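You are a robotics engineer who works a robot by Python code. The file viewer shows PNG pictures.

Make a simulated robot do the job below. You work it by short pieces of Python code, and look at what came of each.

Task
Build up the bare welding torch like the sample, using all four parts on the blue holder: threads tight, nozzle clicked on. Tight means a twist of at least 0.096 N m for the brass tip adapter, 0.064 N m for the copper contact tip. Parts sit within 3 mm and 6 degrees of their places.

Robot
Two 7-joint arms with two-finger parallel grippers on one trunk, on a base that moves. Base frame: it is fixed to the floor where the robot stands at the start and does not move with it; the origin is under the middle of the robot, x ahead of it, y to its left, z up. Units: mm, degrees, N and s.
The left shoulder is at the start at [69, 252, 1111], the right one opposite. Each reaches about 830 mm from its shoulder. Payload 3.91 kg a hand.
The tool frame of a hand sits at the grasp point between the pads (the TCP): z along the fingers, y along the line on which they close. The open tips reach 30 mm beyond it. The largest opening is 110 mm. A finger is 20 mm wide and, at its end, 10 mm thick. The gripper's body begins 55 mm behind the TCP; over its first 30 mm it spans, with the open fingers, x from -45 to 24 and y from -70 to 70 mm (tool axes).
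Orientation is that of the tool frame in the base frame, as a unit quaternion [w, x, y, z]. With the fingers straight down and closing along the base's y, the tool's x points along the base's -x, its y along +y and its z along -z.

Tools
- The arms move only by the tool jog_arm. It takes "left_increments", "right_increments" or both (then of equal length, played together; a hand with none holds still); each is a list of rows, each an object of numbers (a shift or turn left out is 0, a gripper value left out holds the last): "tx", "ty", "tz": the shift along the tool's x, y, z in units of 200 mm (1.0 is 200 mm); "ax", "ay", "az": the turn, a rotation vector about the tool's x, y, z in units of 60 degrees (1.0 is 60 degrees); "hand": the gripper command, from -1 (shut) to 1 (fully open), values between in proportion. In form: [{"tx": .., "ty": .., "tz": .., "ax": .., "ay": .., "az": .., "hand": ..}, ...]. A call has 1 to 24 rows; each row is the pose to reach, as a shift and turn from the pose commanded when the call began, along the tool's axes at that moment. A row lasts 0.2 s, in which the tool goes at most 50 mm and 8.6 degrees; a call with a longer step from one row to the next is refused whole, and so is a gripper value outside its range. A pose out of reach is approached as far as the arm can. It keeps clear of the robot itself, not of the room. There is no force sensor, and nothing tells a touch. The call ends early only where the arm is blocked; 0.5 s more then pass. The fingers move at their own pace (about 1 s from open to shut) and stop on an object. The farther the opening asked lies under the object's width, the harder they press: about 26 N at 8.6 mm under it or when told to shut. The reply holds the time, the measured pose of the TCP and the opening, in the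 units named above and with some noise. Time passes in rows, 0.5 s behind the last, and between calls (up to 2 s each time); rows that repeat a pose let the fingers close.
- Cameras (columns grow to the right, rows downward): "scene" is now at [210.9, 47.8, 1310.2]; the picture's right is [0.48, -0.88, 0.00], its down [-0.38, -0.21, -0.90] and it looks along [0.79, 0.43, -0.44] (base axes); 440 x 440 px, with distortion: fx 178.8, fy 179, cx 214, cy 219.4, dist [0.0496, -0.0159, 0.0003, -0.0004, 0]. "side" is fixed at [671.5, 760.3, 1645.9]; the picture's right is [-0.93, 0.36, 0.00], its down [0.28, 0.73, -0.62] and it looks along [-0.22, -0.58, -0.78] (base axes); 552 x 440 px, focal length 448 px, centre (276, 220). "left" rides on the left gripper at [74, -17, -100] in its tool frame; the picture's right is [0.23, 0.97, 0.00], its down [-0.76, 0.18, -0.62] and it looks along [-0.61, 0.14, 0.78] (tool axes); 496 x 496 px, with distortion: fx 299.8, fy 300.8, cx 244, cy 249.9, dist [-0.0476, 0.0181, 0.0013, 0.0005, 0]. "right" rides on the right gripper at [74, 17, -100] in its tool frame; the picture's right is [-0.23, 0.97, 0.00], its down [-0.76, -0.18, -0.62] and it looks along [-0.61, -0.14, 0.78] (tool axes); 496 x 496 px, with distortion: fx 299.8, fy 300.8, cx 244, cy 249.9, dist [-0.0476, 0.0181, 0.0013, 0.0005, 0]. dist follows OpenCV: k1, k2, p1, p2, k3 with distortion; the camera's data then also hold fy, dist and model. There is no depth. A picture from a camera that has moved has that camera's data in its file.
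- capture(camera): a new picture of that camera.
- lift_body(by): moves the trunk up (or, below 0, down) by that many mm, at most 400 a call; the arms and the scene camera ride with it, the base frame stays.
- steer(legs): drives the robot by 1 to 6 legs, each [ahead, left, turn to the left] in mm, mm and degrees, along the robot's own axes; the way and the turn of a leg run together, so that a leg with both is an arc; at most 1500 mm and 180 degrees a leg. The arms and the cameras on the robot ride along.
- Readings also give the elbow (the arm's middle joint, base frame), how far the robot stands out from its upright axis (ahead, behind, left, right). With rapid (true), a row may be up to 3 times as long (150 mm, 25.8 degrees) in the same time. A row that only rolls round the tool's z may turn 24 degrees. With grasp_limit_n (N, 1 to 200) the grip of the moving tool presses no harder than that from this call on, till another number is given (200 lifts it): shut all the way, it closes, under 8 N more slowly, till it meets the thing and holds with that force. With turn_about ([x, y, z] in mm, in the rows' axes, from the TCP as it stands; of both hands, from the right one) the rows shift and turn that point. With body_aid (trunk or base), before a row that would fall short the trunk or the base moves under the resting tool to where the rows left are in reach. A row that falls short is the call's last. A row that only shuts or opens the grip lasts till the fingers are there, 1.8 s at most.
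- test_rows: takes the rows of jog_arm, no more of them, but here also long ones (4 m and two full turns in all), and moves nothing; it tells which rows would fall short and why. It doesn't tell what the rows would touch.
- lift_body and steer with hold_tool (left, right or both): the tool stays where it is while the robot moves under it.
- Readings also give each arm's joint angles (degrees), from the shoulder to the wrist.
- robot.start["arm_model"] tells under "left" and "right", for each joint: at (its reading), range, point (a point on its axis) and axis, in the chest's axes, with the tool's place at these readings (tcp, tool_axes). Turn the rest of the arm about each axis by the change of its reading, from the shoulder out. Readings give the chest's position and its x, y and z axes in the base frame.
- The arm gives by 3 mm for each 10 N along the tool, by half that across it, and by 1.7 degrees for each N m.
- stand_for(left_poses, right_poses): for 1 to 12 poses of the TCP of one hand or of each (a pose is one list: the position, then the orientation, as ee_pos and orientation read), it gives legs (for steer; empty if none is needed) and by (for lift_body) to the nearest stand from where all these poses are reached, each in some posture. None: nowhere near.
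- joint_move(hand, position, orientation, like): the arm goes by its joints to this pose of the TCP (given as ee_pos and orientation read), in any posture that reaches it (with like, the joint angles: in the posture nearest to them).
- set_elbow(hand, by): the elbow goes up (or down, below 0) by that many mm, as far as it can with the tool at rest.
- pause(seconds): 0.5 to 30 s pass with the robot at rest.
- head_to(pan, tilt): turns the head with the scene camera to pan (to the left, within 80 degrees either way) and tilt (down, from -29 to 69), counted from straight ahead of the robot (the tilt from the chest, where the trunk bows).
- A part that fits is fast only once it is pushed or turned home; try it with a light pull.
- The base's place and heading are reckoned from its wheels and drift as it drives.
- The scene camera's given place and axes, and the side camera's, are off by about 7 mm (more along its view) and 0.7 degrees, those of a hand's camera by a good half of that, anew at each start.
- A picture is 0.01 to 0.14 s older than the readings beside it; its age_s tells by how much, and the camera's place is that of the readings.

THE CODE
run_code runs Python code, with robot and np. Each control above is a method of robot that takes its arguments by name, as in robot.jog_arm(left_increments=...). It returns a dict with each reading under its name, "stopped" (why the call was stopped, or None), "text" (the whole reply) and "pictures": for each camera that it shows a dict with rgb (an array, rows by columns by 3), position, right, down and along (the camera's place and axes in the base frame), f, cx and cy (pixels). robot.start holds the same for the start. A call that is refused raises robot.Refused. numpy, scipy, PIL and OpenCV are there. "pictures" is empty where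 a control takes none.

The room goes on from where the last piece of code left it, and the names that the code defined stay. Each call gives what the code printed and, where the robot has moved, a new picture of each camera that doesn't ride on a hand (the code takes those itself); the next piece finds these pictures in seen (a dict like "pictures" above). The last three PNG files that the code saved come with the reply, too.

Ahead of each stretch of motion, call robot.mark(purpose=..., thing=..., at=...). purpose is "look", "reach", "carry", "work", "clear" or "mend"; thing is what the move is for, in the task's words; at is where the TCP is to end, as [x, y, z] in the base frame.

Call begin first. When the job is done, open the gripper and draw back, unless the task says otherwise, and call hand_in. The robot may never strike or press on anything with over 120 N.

Request:
begin()

```text
The code runs in /workdir/runs/start0.
t: 0.0
left_ee_pos: [314.5, 398.8, 1106.0]
left_orientation: [0.0, 0.0, 1.0, -0.001]
left_finger_gap: 110.1
left_joint angles: [47.9, 112.3, 6.1, 126.8, 122.7, -96.8, 36.2]
left_elbow: [55.3, 558.5, 1242.2]
right_ee_pos: [431.2, -8.7, 1180.7]
right_orientation: [0.0, 0.0, 1.0, 0.001]
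right_finger_gap: 110.2
right_joint angles: [143.0, 11.1, -74.5, 86.3, 113.8, -110.2, 82.8]
right_elbow: [368.1, -289.0, 1253.0]
trunk travel left (down, up): [-375.0, 139.0]
robot x, y, heading: [1.7, 1.2, 0.0]
stands out: [480.0, 300.0, 638.0, 356.0]
chest position: [52.1, -0.9, 1119.8]
chest axes: [[0.8749, 0.0, -0.4843], [0.0, 1.0, 0.0], [0.4843, 0.0, 0.8749]]
head pan, tilt: [28.8, 26.0]
at 0 s; pictures: scene, side
```

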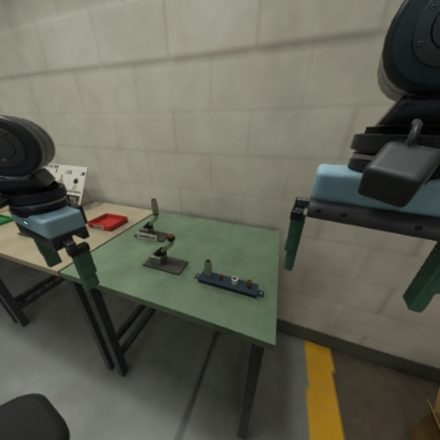

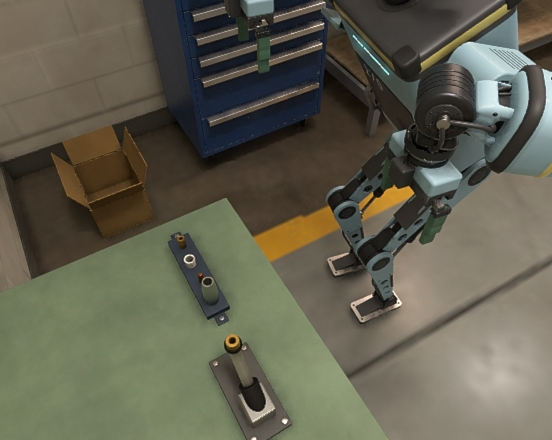

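```python
from PIL import Image
import cv2, json
print(robot.start.keys())
for k,v in robot.start.items():
    if k not in('pictures','text'): print(k, v)
P=robot.start['pictures']
for n,p in P.items():
    print(n,{k:v for k,v in p.items() if k!='rgb'})
def save(img,name,box=None,s=1):
    im=Image.fromarray(img)
    if box: im=im.crop(box)
    if s!=1: im=im.resize((int(im.width*s),int(im.height*s)),Image.BICUBIC)
    im.save(name)
save(P['scene']['rgb'],'a.png',(120,180,290,320),6)
save(P['side']['rgb'],'b.png',(140,210,320,440),5)
l=robot.capture(camera='left'); r=robot.capture(camera='right')
print(l['text'])
Image.fromarray(np.hstack([l['pictures']['left']['rgb'],r['pictures']['right']['rgb']])).save('c.png')
```

```text
dict_keys(['stopped', 'text', 't', 'left_ee_pos', 'left_orientation', 'left_finger_gap', 'left_joint angles', 'left_elbow', 'right_ee_pos', 'right_orientation', 'right_finger_gap', 'right_joint angles', 'right_elbow', 'trunk travel left (down, up)', 'robot x, y, heading', 'stands out', 'chest position', 'chest axes', 'head pan, tilt', 'pictures', 'arm_model'])
stopped None
t 0.0
left_ee_pos [314.5, 398.8, 1106.0]
left_orientation [0.0, 0.0, 1.0, -0.001]
left_finger_gap 110.1
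left_joint angles [47.9, 112.3, 6.1, 126.8, 122.7, -96.8, 36.2]
left_elbow [55.3, 558.5, 1242.2]
right_ee_pos [431.2, -8.7, 1180.7]
right_orientation [0.0, 0.0, 1.0, 0.001]
right_finger_gap 110.2
right_joint angles [143.0, 11.1, -74.5, 86.3, 113.8, -110.2, 82.8]
right_elbow [368.1, -289.0, 1253.0]
trunk travel left (down, up) [-375.0, 139.0]
robot x, y, heading [1.7, 1.2, 0.0]
stands out [480.0, 300.0, 638.0, 356.0]
chest position [52.1, -0.9, 1119.8]
chest axes [[0.8749, 0.0, -0.4843], [0.0, 1.0, 0.0], [0.4843, 0.0, 0.8749]]
head pan, tilt [28.8, 26.0]
arm_model {'left': {'at': [47.86, 112.33, 6.14, 126.77, 122.71, -96.75, 36.21], 'range': [[-66.0, 170.0], [-23.0, 147.0], [-147.0, 147.0], [2.0, 144.0], [-164.0, 164.0], [-115.0, 115.0], [-172.0, 172.0]], 'point': [[20.0, 182.0, 0.0], [20.0, 252.0, 0.0], [-8.1, 344.4, 25.4], [-55.9, 558.6, 108.9], [11.3, 522.5, 177.8], [145.9, 400.0, 280.4], [172.5, 400.0, 232.3]], 'axis': [[0.0, -1.0, 0.0], [0.671, 0.0, 0.7415], [0.2817, -0.925, -0.2549], [0.7538, 0.3777, -0.5378], [-0.6442, 0.5863, -0.4912], [-0.5165, -0.8071, -0.286], [-0.4844, 0.0001, 0.8748]], 'slides': [False, False, False, False, False, False, False], 'tcp': [237.9, 400.0, 114.2], 'tool_axes': [[-0.8748, -0.0005, -0.4844], [-0.0004, 1.0, -0.0003], [0.4844, -0.0001, -0.8748]]}, 'right': {'at': [143.02, 11.08, -74.49, 86.28, 113.78, -110.18, 82.77], 'range': [[-66.0, 170.0], [-23.0, 147.0], [-147.0, 147.0], [2.0, 144.0], [-164.0, 164.0], [-115.0, 115.0], [-172.0, 172.0]], 'point': [[20.0, -182.0, 0.0], [20.0, -252.0, 0.0], [78.9, -271.2, 78.3], [213.4, -287.6, 270.2], [225.0, -203.7, 328.3], [211.7, -9.1, 403.3], [238.4, -9.1, 355.2]], 'axis': [[0.0, -1.0, 0.0], [0.7988, 0.0, -0.6016], [0.5903, -0.1922, 0.7839], [-0.8007, -0.2624, 0.5386], [-0.0637, 0.9311, 0.3591],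 [0.868, -0.1259, 0.4804], [0.4843, 0.0, -0.8749]], 'slides': [False, False, False, False, False, False, False], 'tcp': [303.7, -9.1, 237.1], 'tool_axes': [[-0.8749, 0.0001, -0.4843], [0.0001, 1.0, 0.0], [0.4843, 0.0, -0.8749]]}}
scene {'position': array([ 210.9,   47.8, 1310.2]), 'right': array([ 0.4822, -0.8761,  0.    ]), 'down': array([-0.3836, -0.2111, -0.899 ]), 'along': array([ 0.7876,  0.4335, -0.4379]), 'f': 178.8, 'cx': 214.0, 'cy': 219.4, 'fy': 179.0, 'dist': array([ 0.0496, -0.0159,  0.0003, -0.0004,  0.    ]), 'model': 'radial', 'age_s': 0.041}
right {'position': array([ 359.4,    7.4, 1279.9]), 'right': array([ 2.288e-01,  9.735e-01, -5.000e-04]), 'down': array([ 0.7617, -0.1787,  0.6229]), 'along': array([ 0.6062, -0.1429, -0.7824]), 'f': 299.8, 'cx': 244.0, 'cy': 249.9, 'fy': 300.8, 'dist': array([-0.0476,  0.0181,  0.0013,  0.0005,  0.    ]), 'model': 'radial', 'age_s': 0.039}
left {'position': array([ 240. ,  383.4, 1205.7]), 'right': array([-2.260e-01,  9.741e-01, -3.000e-04]), 'down': array([0.7612, 0.1768, 0.624 ]), 'along': array([ 0.6078,  0.1407, -0.7815]), 'f': 299.8, 'cx': 244.0, 'cy': 249.9, 'fy': 300.8, 'dist': array([-0.0476,  0.0181,  0.0013,  0.0005,  0.    ]), 'model': 'radial', 'age_s': 0.043}
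side {'position': array([ 671.5,  760.3, 1645.9]), 'right': array([-0.9342,  0.3568,  0.    ]), 'down': array([ 0.2799,  0.7329, -0.62  ]), 'along': array([-0.2212, -0.5792, -0.7846]), 'f': 447.9, 'cx': 276.0, 'cy': 220.0, 'age_s': 0.077}
taken
at 0 s; pictures: a.png, b.png, c.png
```

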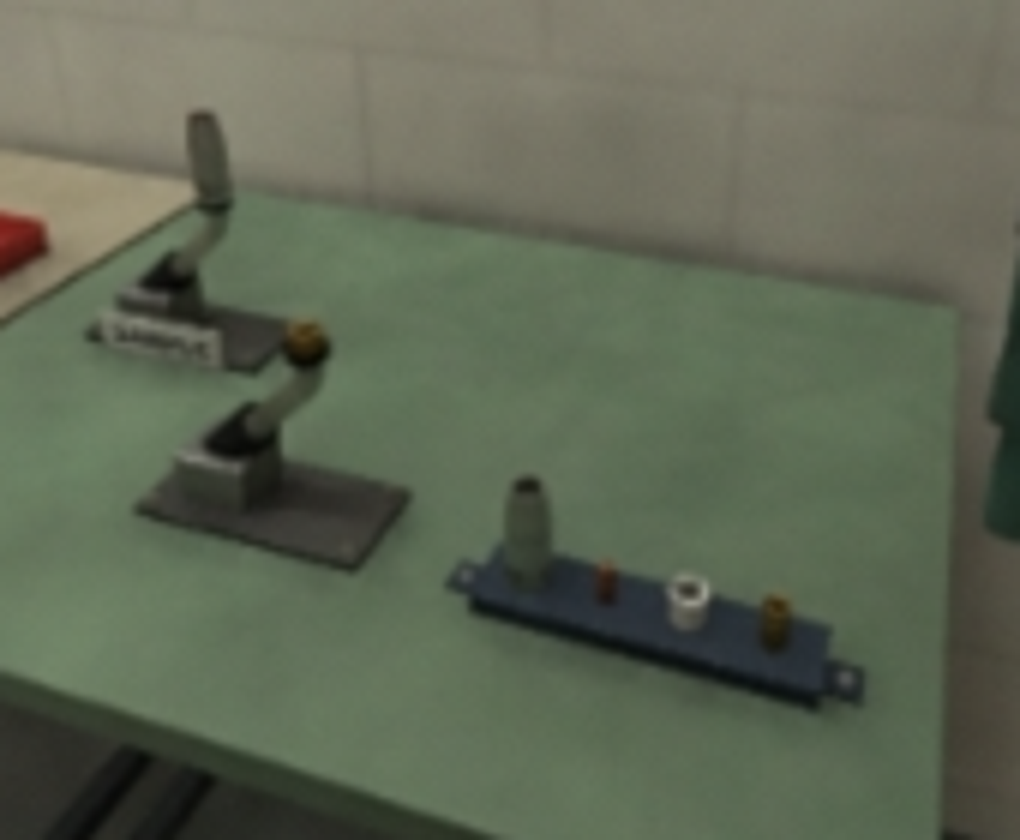

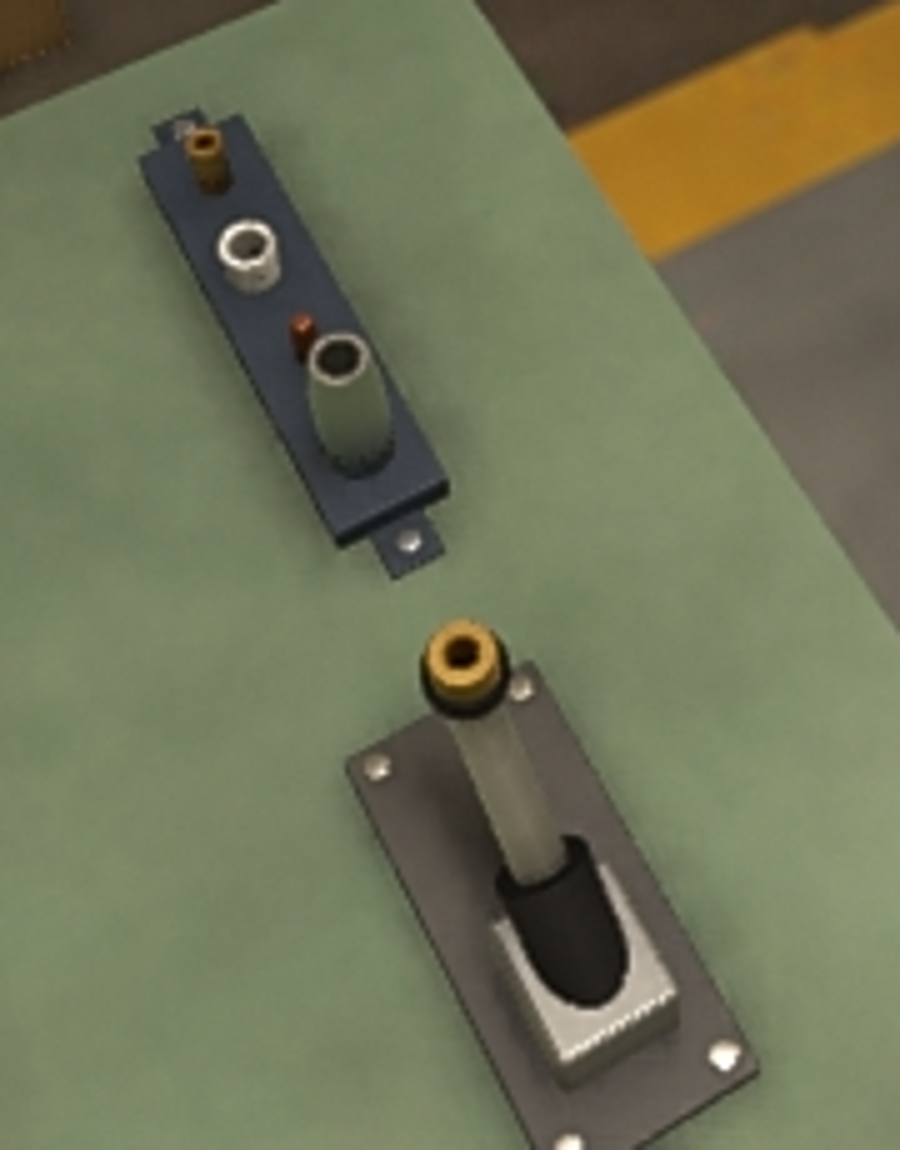

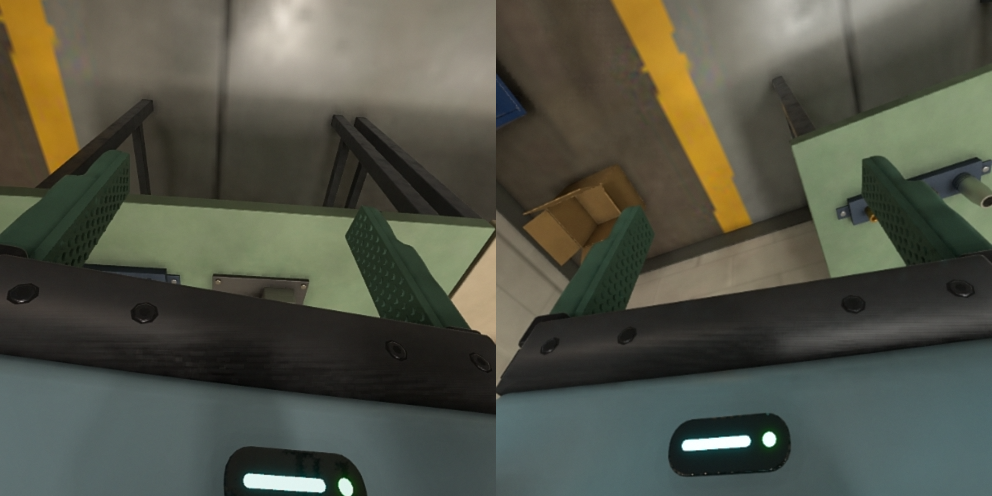

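```python
from scipy.spatial.transform import Rotation as Rot
def K(p): return np.array([[p['f'],0,p['cx']],[0,p.get('fy',p['f']),p['cy']],[0,0,1.]])
def D(p): return np.array(p.get('dist',np.zeros(5)),float)
def RC(p): return np.array([p['right'],p['down'],p['along']],float)
def ray(p,uv):
    n=cv2.undistortPointsIter(np.array([[uv]],float),K(p),D(p),None,None,(3,50,1e-9))[0,0]
    d=RC(p).T@np.array([n[0],n[1],1.]); return np.array(p['position'],float),d/np.linalg.norm(d)
def proj(p,X):
    X=np.atleast_2d(np.array(X,float)); c=(X-p['position'])@RC(p).T
    return cv2.projectPoints(c,np.zeros(3),np.zeros(3),K(p),D(p))[0][:,0]
def tri(obs):
    A=np.zeros((3,3));b=np.zeros(3);rs=[]
    for p,uv in obs:
        o,d=ray(p,uv);M=np.eye(3)-np.outer(d,d);A+=M;b+=M@o;rs.append((o,M))
    X=np.linalg.solve(A,b); return X,[round(float(np.linalg.norm(M@(X-o))),1) for o,M in rs]
def onz(p,uv,z):
    o,d=ray(p,uv); return o+d*(z-o[2])/d[2]
np.set_printoptions(precision=2,suppress=True,linewidth=150)
sc=lambda x,y:(120+x/6-.5,180+y/6-.5)
sd=lambda x,y:(140+x/5-.5,210+y/5-.5)
pts={'torch top':((306,332),(463,655)),'nozzle top':((527,484),(339,358)),'tip top':((606,564),(302,320)),'diff top':((689,588),(248,243)),'adapter top':((777,602),(204,143)),
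'screw L':((465,577),(409,541)),'screw R':((846,680),(184,130)),'plate c1':((354,568),(530,660)),'plate c2':((411,493),(346,765)),'plate c3':((137,508),(760,1070)),
'holder FR':((820,692),(240,115)),'holder BR':((831,627),(140,157)),'holder FL':((470,595),(448,480))}
for k,(a,b) in pts.items(): print(k,*tri([(P['scene'],sc(*a)),(P['side'],sd(*b))]))
print(tri([(P['scene'],(275,344)),(P['side'],(226,198))]))
# average some pictures
def avg(cam,n=8):
    ps=[robot.capture(camera=cam)['pictures'][cam] for i in range(n)]
    p=dict(ps[-1]); p['rgb']=np.mean([q['rgb'].astype(float) for q in ps],0).round().astype(np.uint8)
    p['position']=np.mean([q['position'] for q in ps],0)
    for k in('right','down','along'):
        v=np.mean([q[k] for q in ps],0); p[k]=v/np.linalg.norm(v)
    return p
S0=avg('scene');D0=avg('side')
save(S0['rgb'],'a.png',(120,185,200,285),10)
save(D0['rgb'],'b.png',(160,225,240,330),10)
save(S0['rgb'],'c.png',(0,140,140,280),7)
print(robot.capture(camera='side')['text'])
```

```text
torch top [632.99 463.53 969.11] [0.2, 0.2]
nozzle top [637.43 308.46 909.57] [0.6, 0.6]
tip top [644.45 259.5  865.97] [1.0, 1.0]
diff top [655.65 211.7  860.67] [1.1, 1.1]
adapter top [660.82 161.76 869.83] [1.3, 1.3]
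screw L [629.62 349.47 827.7 ] [1.2, 1.2]
screw R [666.67 120.11 828.51] [2.0, 2.0]
plate c1 [600.96 413.99 829.41] [0.7, 0.7]
plate c2 [678.02 427.43 827.32] [0.4, 0.4]
plate c3 [575.72 580.25 828.33] [1.3, 1.3]
holder FR [641.59 128.69 839.08] [1.5, 1.5]
holder BR [688.48 136.26 839.76] [1.6, 1.6]
holder FL [609.02 333.25 837.24] [0.2, 0.2]
(array([529.2 ,  46.75, 824.43]), [0.0, 0.0])
taken
at 0 s; pictures: a.png, b.png, c.png
```

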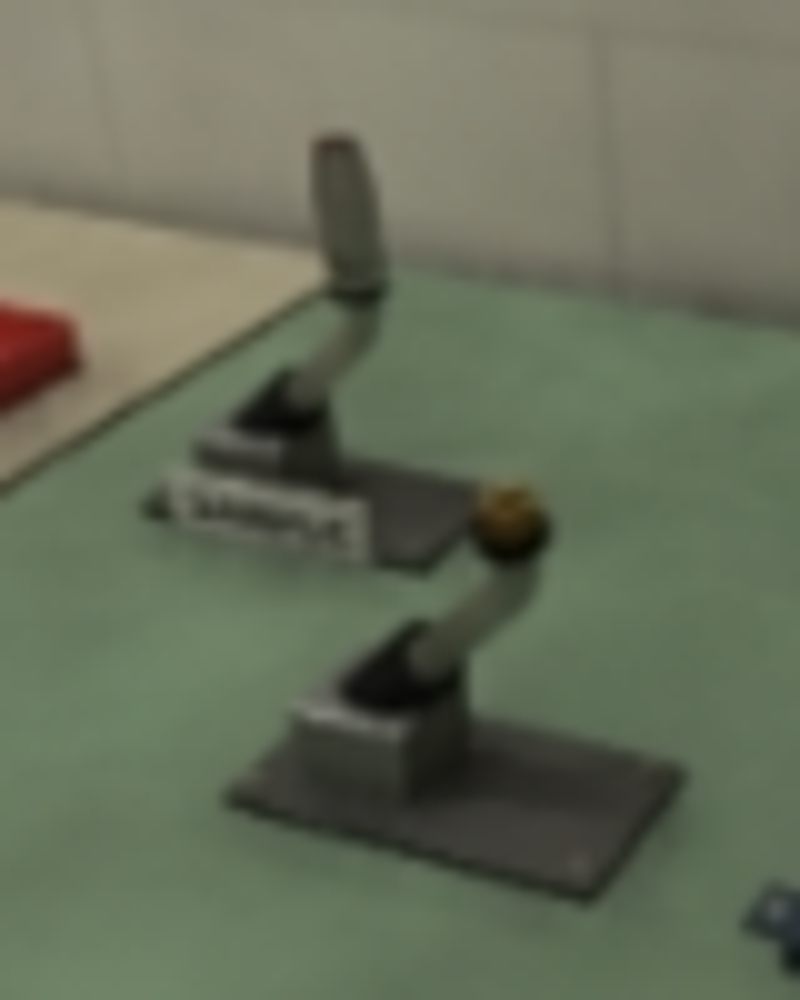

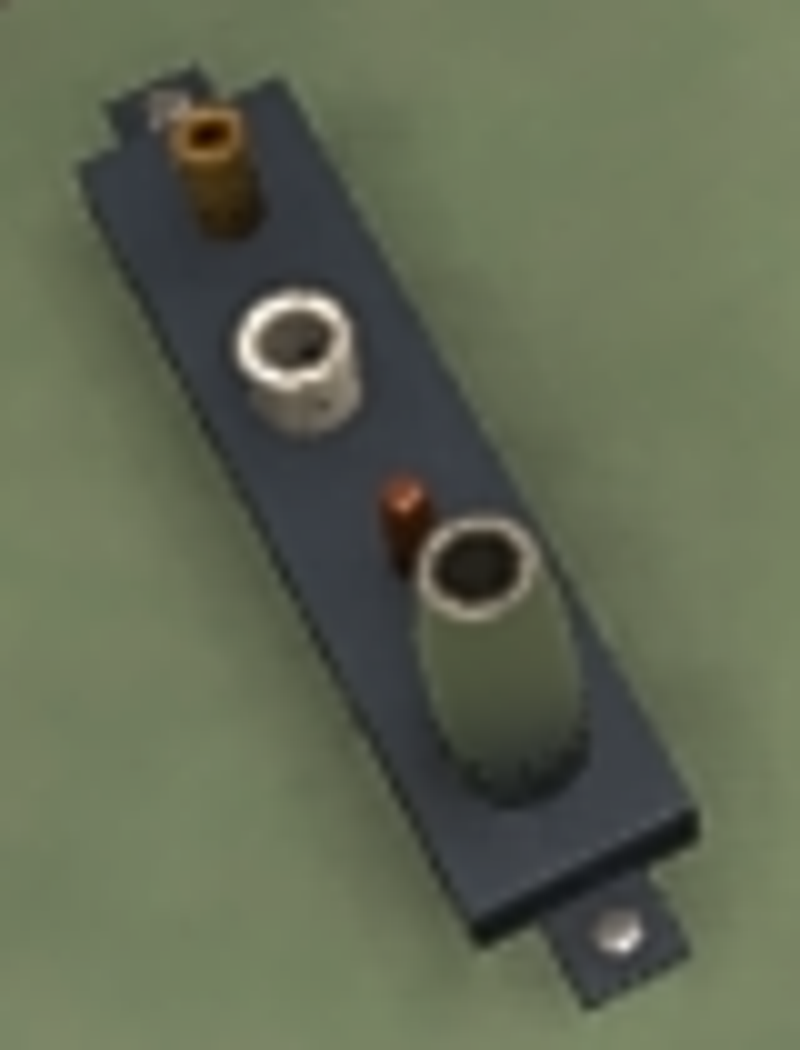

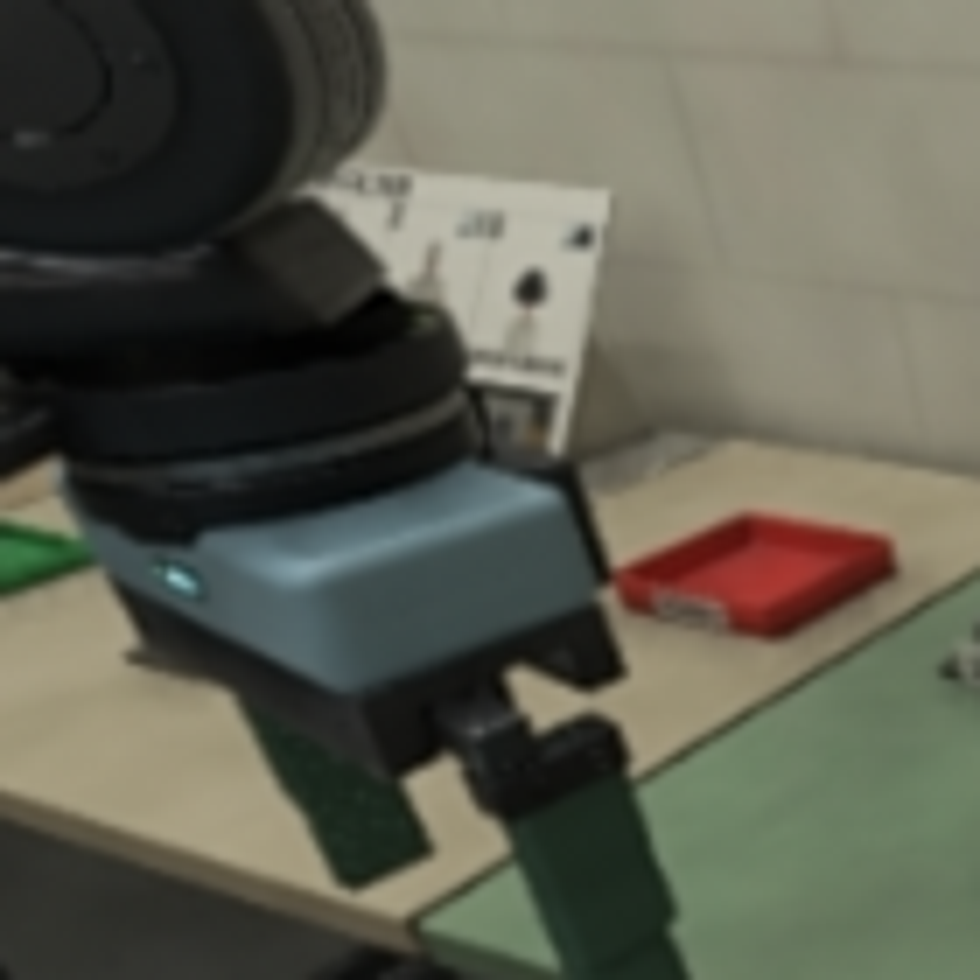

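```python
def Rdown(yaw):  # tool pointing down, turned by yaw (deg) about base z from start orientation
    return Rot.from_euler('z',yaw,degrees=True).as_matrix()@np.diag([-1.,1,-1])
def q_of(R):
    x,y,z,w=Rot.from_matrix(R).as_quat(); return [float(w),float(x),float(y),float(z)]
def R_of(q): return Rot.from_quat([q[1],q[2],q[3],q[0]]).as_matrix()
poses=[[661,162,880],[661,162,960],[637,308,900],[633,463,1000],[633,463,1110],[637,308,1050]]
r=robot.stand_for(left_poses=[p+q_of(Rdown(0)) for p in poses]); print(r['text'])
# sample
s2=lambda x,y:(120+x/10-.5,185+y/10-.5)
for nm,uv in dict(c1=(425,570),c3=(143,512),t1=(590,897),t3=(225,797),t2=(685,770)).items(): print(nm,onz(S0,s2(*uv),828))
print('table edge',onz(S0,(60,273),825),onz(S0,(275,344),825),onz(S0,(279,231),825))
for z in (955,960,965): print('sample collar',onz(S0,s2(355,290),z))
X=onz(S0,s2(355,290),960)
for dz in(0,70,80,90): print(dz,(proj(S0,X+[0,0,dz])[0]+.5-[120,185])*10)
AM=robot.start['arm_model']
def fk(side,q,chest_p,chest_ax):
    m=AM[side]; R=np.eye(3); t=np.zeros(3); pts=[]
    for i in range(7):
        a=np.array(m['axis'][i]);a=a/np.linalg.norm(a);p=np.array(m['point'][i])
        pts.append(R@p+t)
        Ri=Rot.from_rotvec(a*np.radians(q[i]-m['at'][i])).as_matrix()
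        t=t+R@(p-Ri@p); R=R@Ri
    C=np.array(chest_ax).T
    return C@(R@np.array(m['tcp'])+t)+chest_p, C@R@np.array(m['tool_axes']).T, np.array([C@x+chest_p for x in pts])
st=robot.start
print(fk('left',st['left_joint angles'],st['chest position'],st['chest axes']))
```

```text
legs: [[150.0, 0.0, 0.0]]
by: 0.0
c1 [739.41 629.14 828.  ]
c3 [711.69 794.46 828.  ]
t1 [601.28 415.27 828.  ]
t3 [576.32 580.92 828.  ]
t2 [677.79 427.7  828.  ]
table edge [400.43 814.4  825.  ] [528.85  46.73 825.  ] [1128.07  148.93  825.  ]
sample collar [769.24 680.89 955.  ]
sample collar [761.38 671.98 960.  ]
sample collar [753.52 663.06 965.  ]
0 [354.99 290.08]
70 [332.59 150.76]
80 [329.22 129.98]
90 [325.81 108.96]
(array([ 315.32,  399.16, 1104.34]), array([[-1.,  0., -0.],
       [ 0.,  1.,  0.],
       [ 0.,  0., -1.]]), array([[  69.6 ,  181.1 , 1110.11],
       [  69.6 ,  251.1 , 1110.11],
       [  57.31,  343.52, 1145.89],
       [  55.9 ,  557.78, 1241.97],
       [ 148.05,  521.65, 1269.71],
       [ 315.46,  399.1 , 1294.3 ],
       [ 315.4 ,  399.12, 1239.34]]))
at 0 s; pictures: scene, side
```

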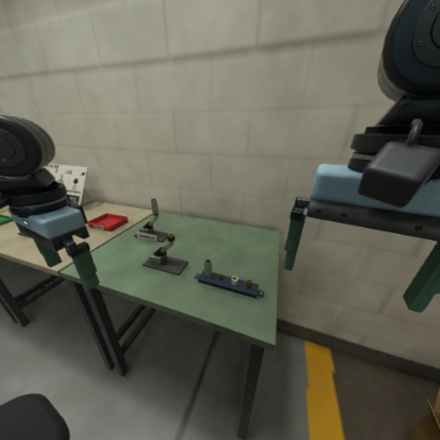

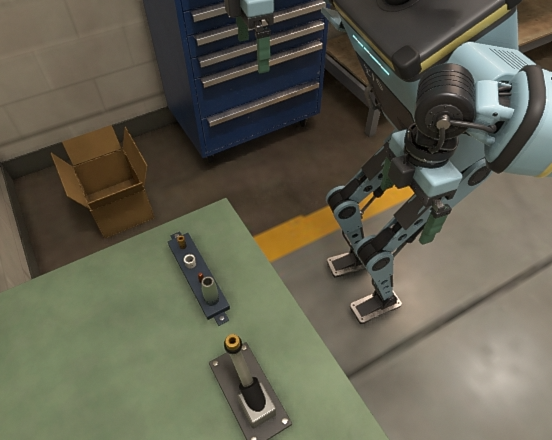

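```python
ps=[robot.capture(camera='left') for i in range(8)]
print(ps[0].keys())
for q in ps: p=q['pictures']['left']; print(p['position'],p['along'],p['right'])
L0=avg('left'); R0=avg('right')
robot.mark(purpose='reach',thing='brass tip adapter',at=[464,399,1106])
r=robot.steer(legs=[[150,0,0]]); print(r['text'])
L1=avg('left'); R1=avg('right')
Image.fromarray(np.hstack([L1['rgb'],R1['rgb']])).resize((1984,992),Image.BICUBIC).save('c.png')
```

```text
dict_keys(['stopped', 'text', 'taken', 'pictures'])
[ 240.   383.4 1205.7] [ 0.61  0.14 -0.78] [-0.23  0.97 -0.  ]
[ 240.   383.4 1205.7] [ 0.61  0.14 -0.78] [-0.23  0.97 -0.  ]
[ 240.   383.4 1205.7] [ 0.61  0.14 -0.78] [-0.23  0.97 -0.  ]
[ 240.   383.4 1205.7] [ 0.61  0.14 -0.78] [-0.23  0.97 -0.  ]
[ 240.   383.4 1205.7] [ 0.61  0.14 -0.78] [-0.23  0.97 -0.  ]
[ 240.   383.4 1205.7] [ 0.61  0.14 -0.78] [-0.23  0.97 -0.  ]
[ 240.   383.4 1205.7] [ 0.61  0.14 -0.78] [-0.23  0.97 -0.  ]
[ 240.   383.4 1205.7] [ 0.61  0.14 -0.78] [-0.23  0.97 -0.  ]
t: 1.9
left_ee_pos: [468.1, 399.8, 1106.0]
left_orientation: [0.0, 0.0, 1.0, -0.001]
left_finger_gap: 110.1
left_joint angles: [47.8, 112.3, 6.1, 126.8, 122.7, -96.8, 36.2]
left_elbow: [208.5, 560.0, 1243.6]
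right_ee_pos: [583.8, -10.3, 1181.0]
right_orientation: [0.0, 0.0, 1.0, 0.001]
right_finger_gap: 110.2
right_joint angles: [143.0, 11.1, -74.5, 86.3, 113.8, -110.2, 82.8]
right_elbow: [522.6, -291.1, 1253.4]
trunk travel left (down, up): [-375.0, 139.0]
robot x, y, heading: [152.3, 2.8, 0.2]
stands out: [479.0, 300.0, 638.0, 356.0]
chest position: [205.0, -0.5, 1120.2]
chest axes: [[0.8752, -0.0006, -0.4838], [0.0007, 1.0, 0.0], [0.4838, -0.0004, 0.8752]]
head pan, tilt: [28.8, 26.0]
at 2 s; pictures: scene, side, c.png
```

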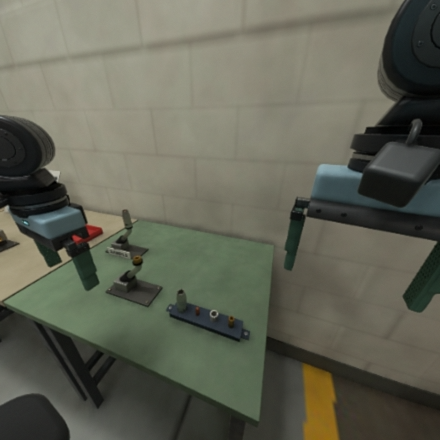

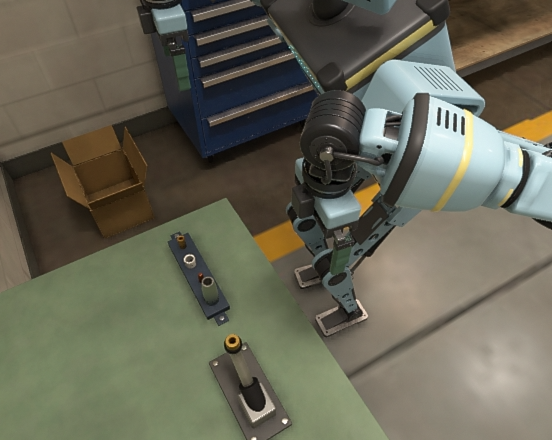

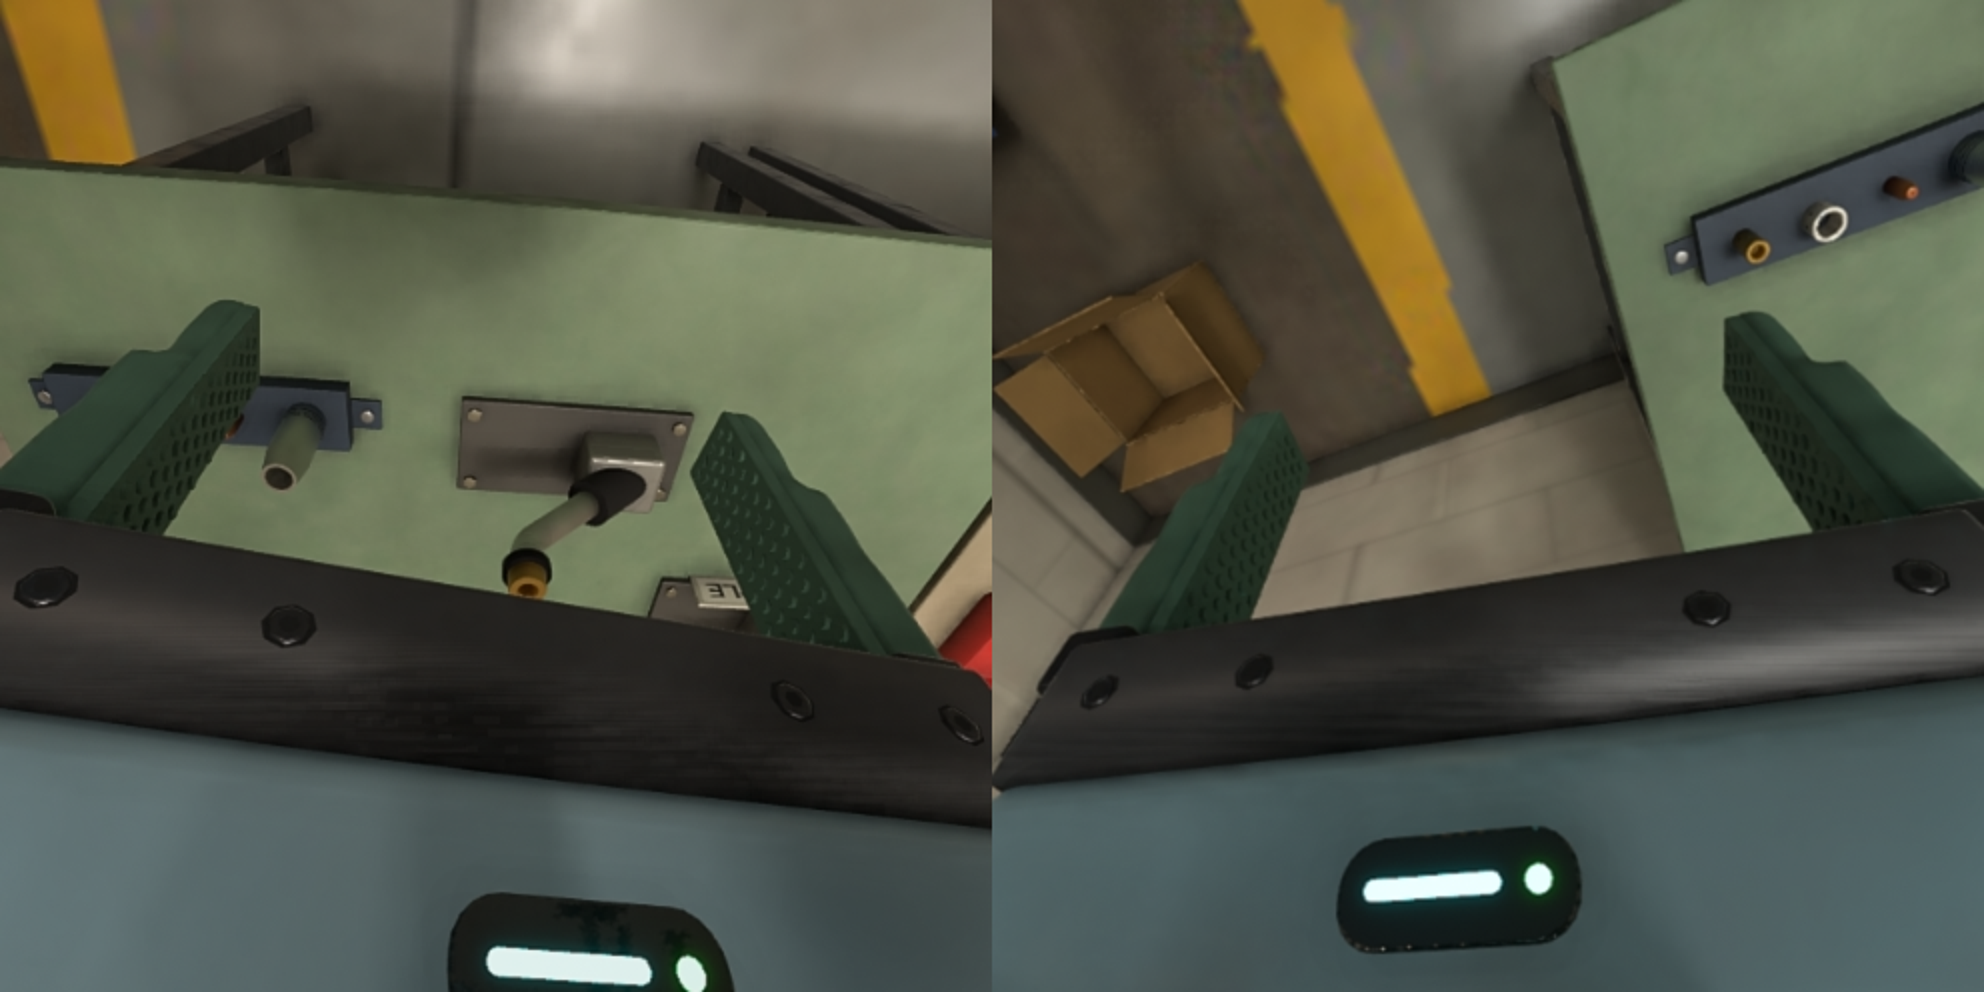

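```python
np.set_printoptions(precision=4,suppress=True,linewidth=150)
for p,e in((L0,st['left_ee_pos']),(L1,r['left_ee_pos']),(R0,st['right_ee_pos']),(R1,r['right_ee_pos'])):
    print(p['position'],p['position']-e,p['right'],p['along'])
last=r
save(R1['rgb'],'a.png',(330,50,496,150),8)
save(L1['rgb'],'b.png',(110,180,380,315),5)
S1=avg('scene');save(S1['rgb'],'c.png',(95,200,260,345),7)
print(robot.test_rows(left_increments=[dict(tx=-193/200,ty=-238/200,tz=150/200,az=-99/60)])['text'])
```

```text
[ 240.   383.4 1205.7] [-74.5 -15.4  99.7] [-0.226   0.9741 -0.0003] [ 0.6078  0.1407 -0.7815]
[ 392.8  381.9 1205.4] [-75.3 -17.9  99.4] [-0.2284  0.9736 -0.001 ] [ 0.6079  0.1419 -0.7812]
[ 359.4    7.4 1279.9] [-71.8  16.1  99.2] [ 0.2288  0.9735 -0.0005] [ 0.6062 -0.1429 -0.7824]
[ 511.9    8.3 1281.5] [-71.9  18.6 100.5] [0.227  0.9739 0.0001] [ 0.6079 -0.1416 -0.7813]
every row is in reach
at 2 s; pictures: scene, side, a.png, b.png, c.png
```

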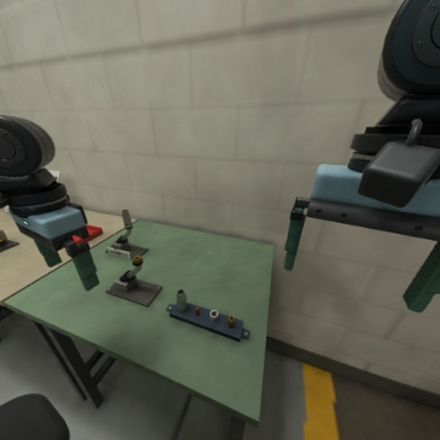

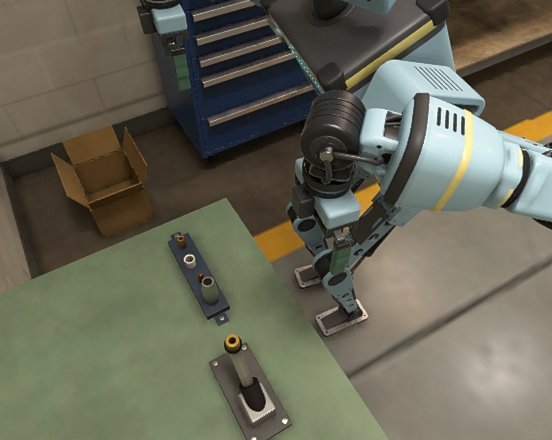

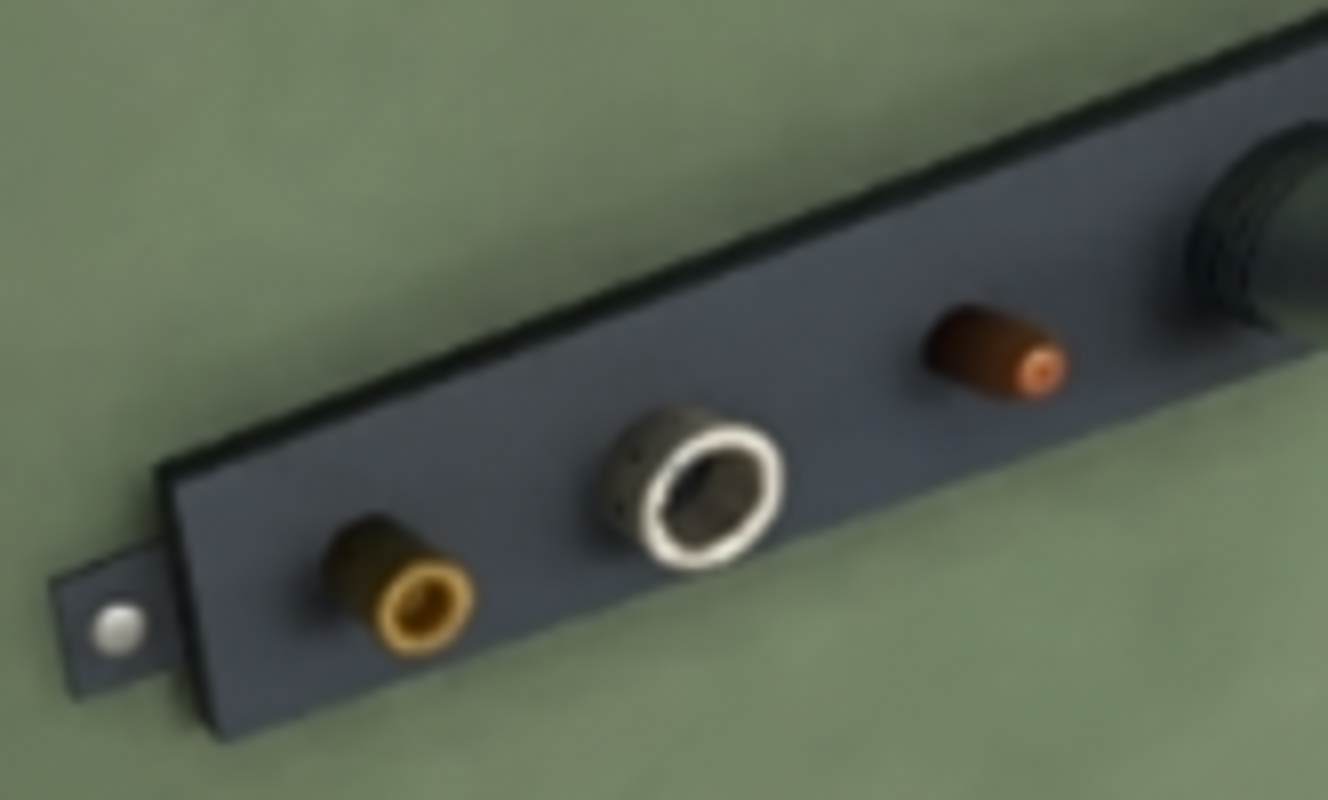

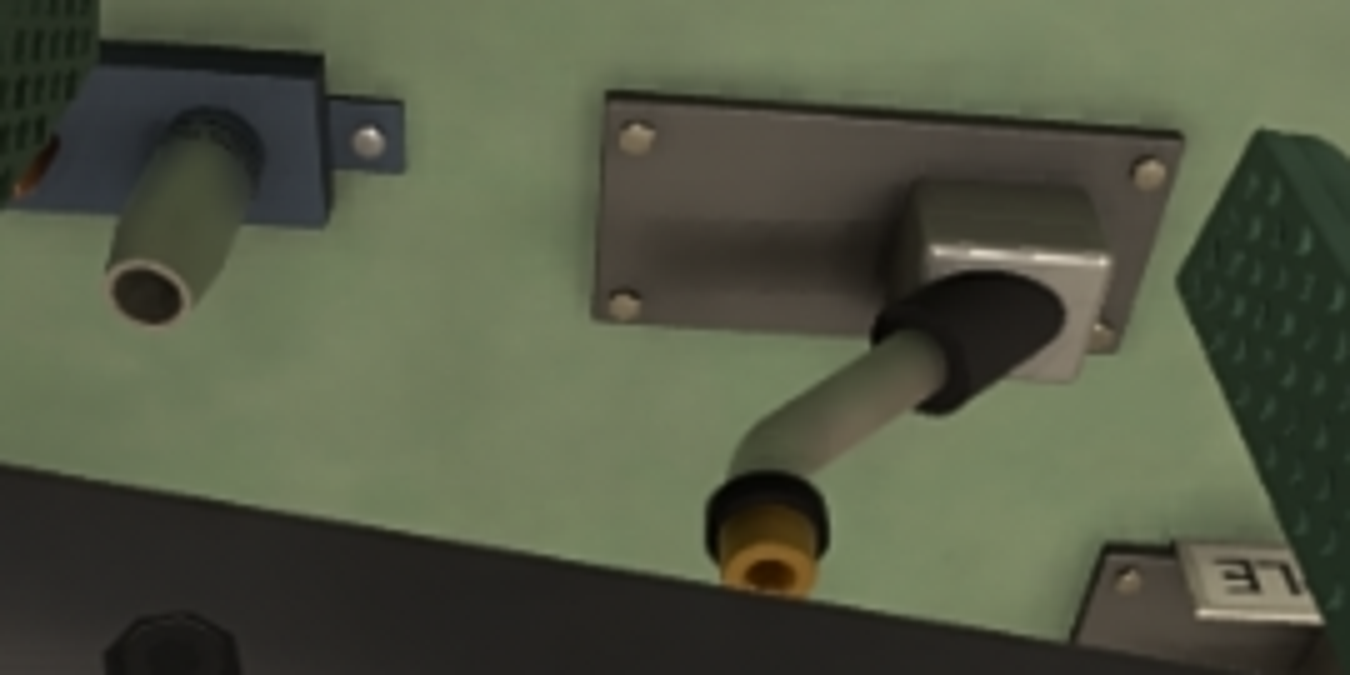

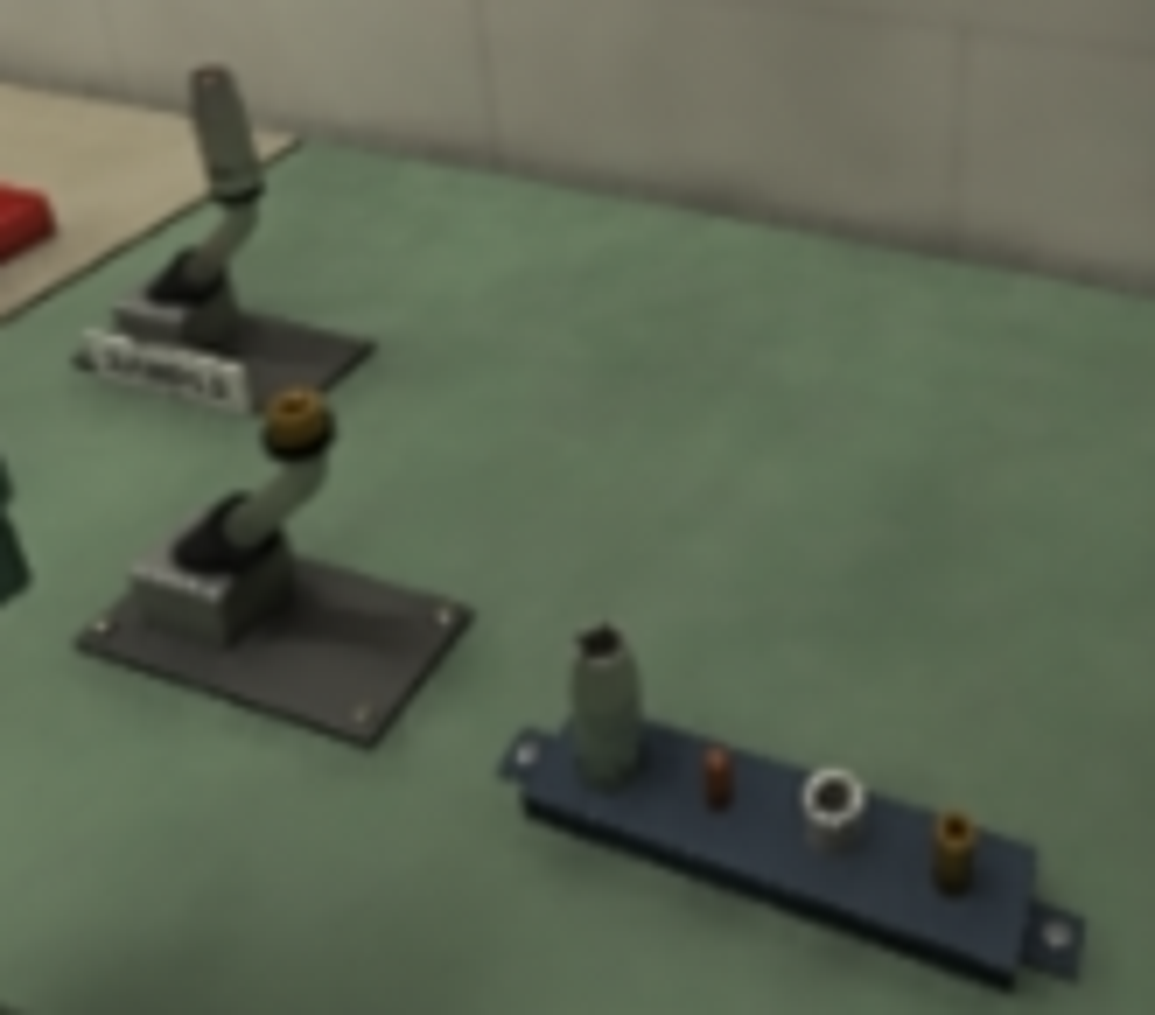

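```python
np.set_printoptions(precision=2,suppress=True,linewidth=150)
cmd={'p':np.array([467.8,399.6,1106.0]),'yaw':0.05,'gap':110.}
V=[]  # views of the left hand camera
def view(tag,n=6):
    p=avg('left',n); p.update(tag=tag,ee=np.array(last['left_ee_pos']),quat=last['left_orientation'],gap=last['left_finger_gap'],cp=cmd['p'].copy(),cyaw=cmd['yaw'],j=last['left_joint angles'],chest=(last['chest position'],last['chest axes']))
    V.append(p); return p
def rows_of(wps):
    R0=Rdown(cmd['yaw']); rows=[]
    for p,yaw,g in wps:
        t=R0.T@(np.array(p,float)-cmd['p'])/200
        d=dict(tx=float(t[0]),ty=float(t[1]),tz=float(t[2]),az=float(-(yaw-cmd['yaw'])/60))
        if g is not None: d['hand']=float(np.clip(g/55-1,-1,1))
        rows.append(d)
    return rows
def yaw_of(q):
    R=R_of(q); return np.degrees(np.arctan2(-R[1,0],-R[0,0]))
def report(r):
    R=R_of(r['left_orientation'])
    print('t',r['t'],'stopped',r['stopped'],'| ee',r['left_ee_pos'],'cmd',cmd['p'],'yaw %.1f/%.1f'%(yaw_of(r['left_orientation']),cmd['yaw']),'tilt',np.degrees(R[:2,2]),'gap',r['left_finger_gap'],'j',r['left_joint angles'])
def play(wps,**kw):
    global last
    r=robot.jog_arm(left_increments=rows_of(wps),**kw); last=r
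    cmd['p']=np.array(wps[-1][0],float); cmd['yaw']=wps[-1][1]
    for w in wps:
        if w[2] is not None: cmd['gap']=w[2]
    report(r)
    if r['stopped'] or 'short' in r['text']: print(r['text'])
    return r
def ease(n):
    w=np.minimum(1,np.minimum(np.arange(n)+.5,n-.5-np.arange(n))/max(1,min(2.,n/3)))
    return np.cumsum(w)/w.sum()
def path(pts,yaw=None,gap=None,v=40,w=8,n=None):
    # smooth way through pts (corners rounded), turning on the way
    yaw=cmd['yaw'] if yaw is None else yaw
    Q=np.array([cmd['p']]+[np.array(p,float) for p in pts])
    for it in range(3):
        if len(Q)>2:
            N=[Q[0]]
            for i in range(1,len(Q)-1):
                a,b=Q[i-1]-Q[i],Q[i+1]-Q[i]; la,lb=np.linalg.norm(a),np.linalg.norm(b)
                c=min(.3*la,.3*lb,25); N+=[Q[i]+a/la*c,Q[i]+b/lb*c]
            Q=np.array(N+[Q[-1]])
    s=np.r_[0,np.cumsum(np.linalg.norm(np.diff(Q,axis=0),axis=1))]
    if n is None:
        n=1
        while True:
            m=np.diff(np.r_[0,ease(n)]).max()
            if m*s[-1]<=v and m*abs(yaw-cmd['yaw'])<=w: break
            n+=1
    out=[]
    for e in ease(n):
        p=np.array([np.interp(e*s[-1],s,Q[:,k]) for k in range(3)]) if s[-1]>1e-9 else Q[0]
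        out.append((p,cmd['yaw']+e*(yaw-cmd['yaw']),None if gap is None else cmd['gap']+e*(gap-cmd['gap'])))
    return out
v0=view('start')
robot.mark(purpose='reach',thing='brass tip adapter',at=[661,162,882])
play(path([[600,240,1010]],yaw=50,gap=70))
v=view('mid'); save(v['rgb'],'a.png',(0,0,496,340),3)
print(last['text'])
```

```text
t 4.4 stopped None | ee [600.9, 239.5, 1009.7] cmd [ 600.  240. 1010.] yaw 49.9/50.0 tilt [-0.2   0.16] gap 70.6 j [-8.8, 139.9, 39.9, 116.4, 121.5, -66.8, 102.2]
t: 4.4
left_ee_pos: [600.9, 239.5, 1009.7]
left_orientation: [-0.001, -0.422, 0.907, 0.002]
left_finger_gap: 70.6
left_joint angles: [-8.8, 139.9, 39.9, 116.4, 121.5, -66.8, 102.2]
left_elbow: [406.9, 454.5, 1308.1]
right_ee_pos: [586.2, -8.9, 1180.2]
right_orientation: [0.0, 0.0, 1.0, 0.001]
right_finger_gap: 110.2
right_joint angles: [143.2, 11.0, -74.4, 86.2, 113.8, -110.3, 82.8]
right_elbow: [522.6, -291.1, 1253.4]
left joints allow a turn about the tool's z of: [280.0, -70.0]
trunk travel left (down, up): [-375.0, 139.0]
robot x, y, heading: [152.5, 2.8, 0.2]
stands out: [506.0, 300.0, 530.0, 356.0]
chest position: [204.6, -0.7, 1118.9]
chest axes: [[0.8743, -0.0006, -0.4853], [0.0007, 1.0, 0.0], [0.4853, -0.0004, 0.8743]]
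head pan, tilt: [28.8, 26.0]
at 4 s; pictures: scene, side, a.png
```

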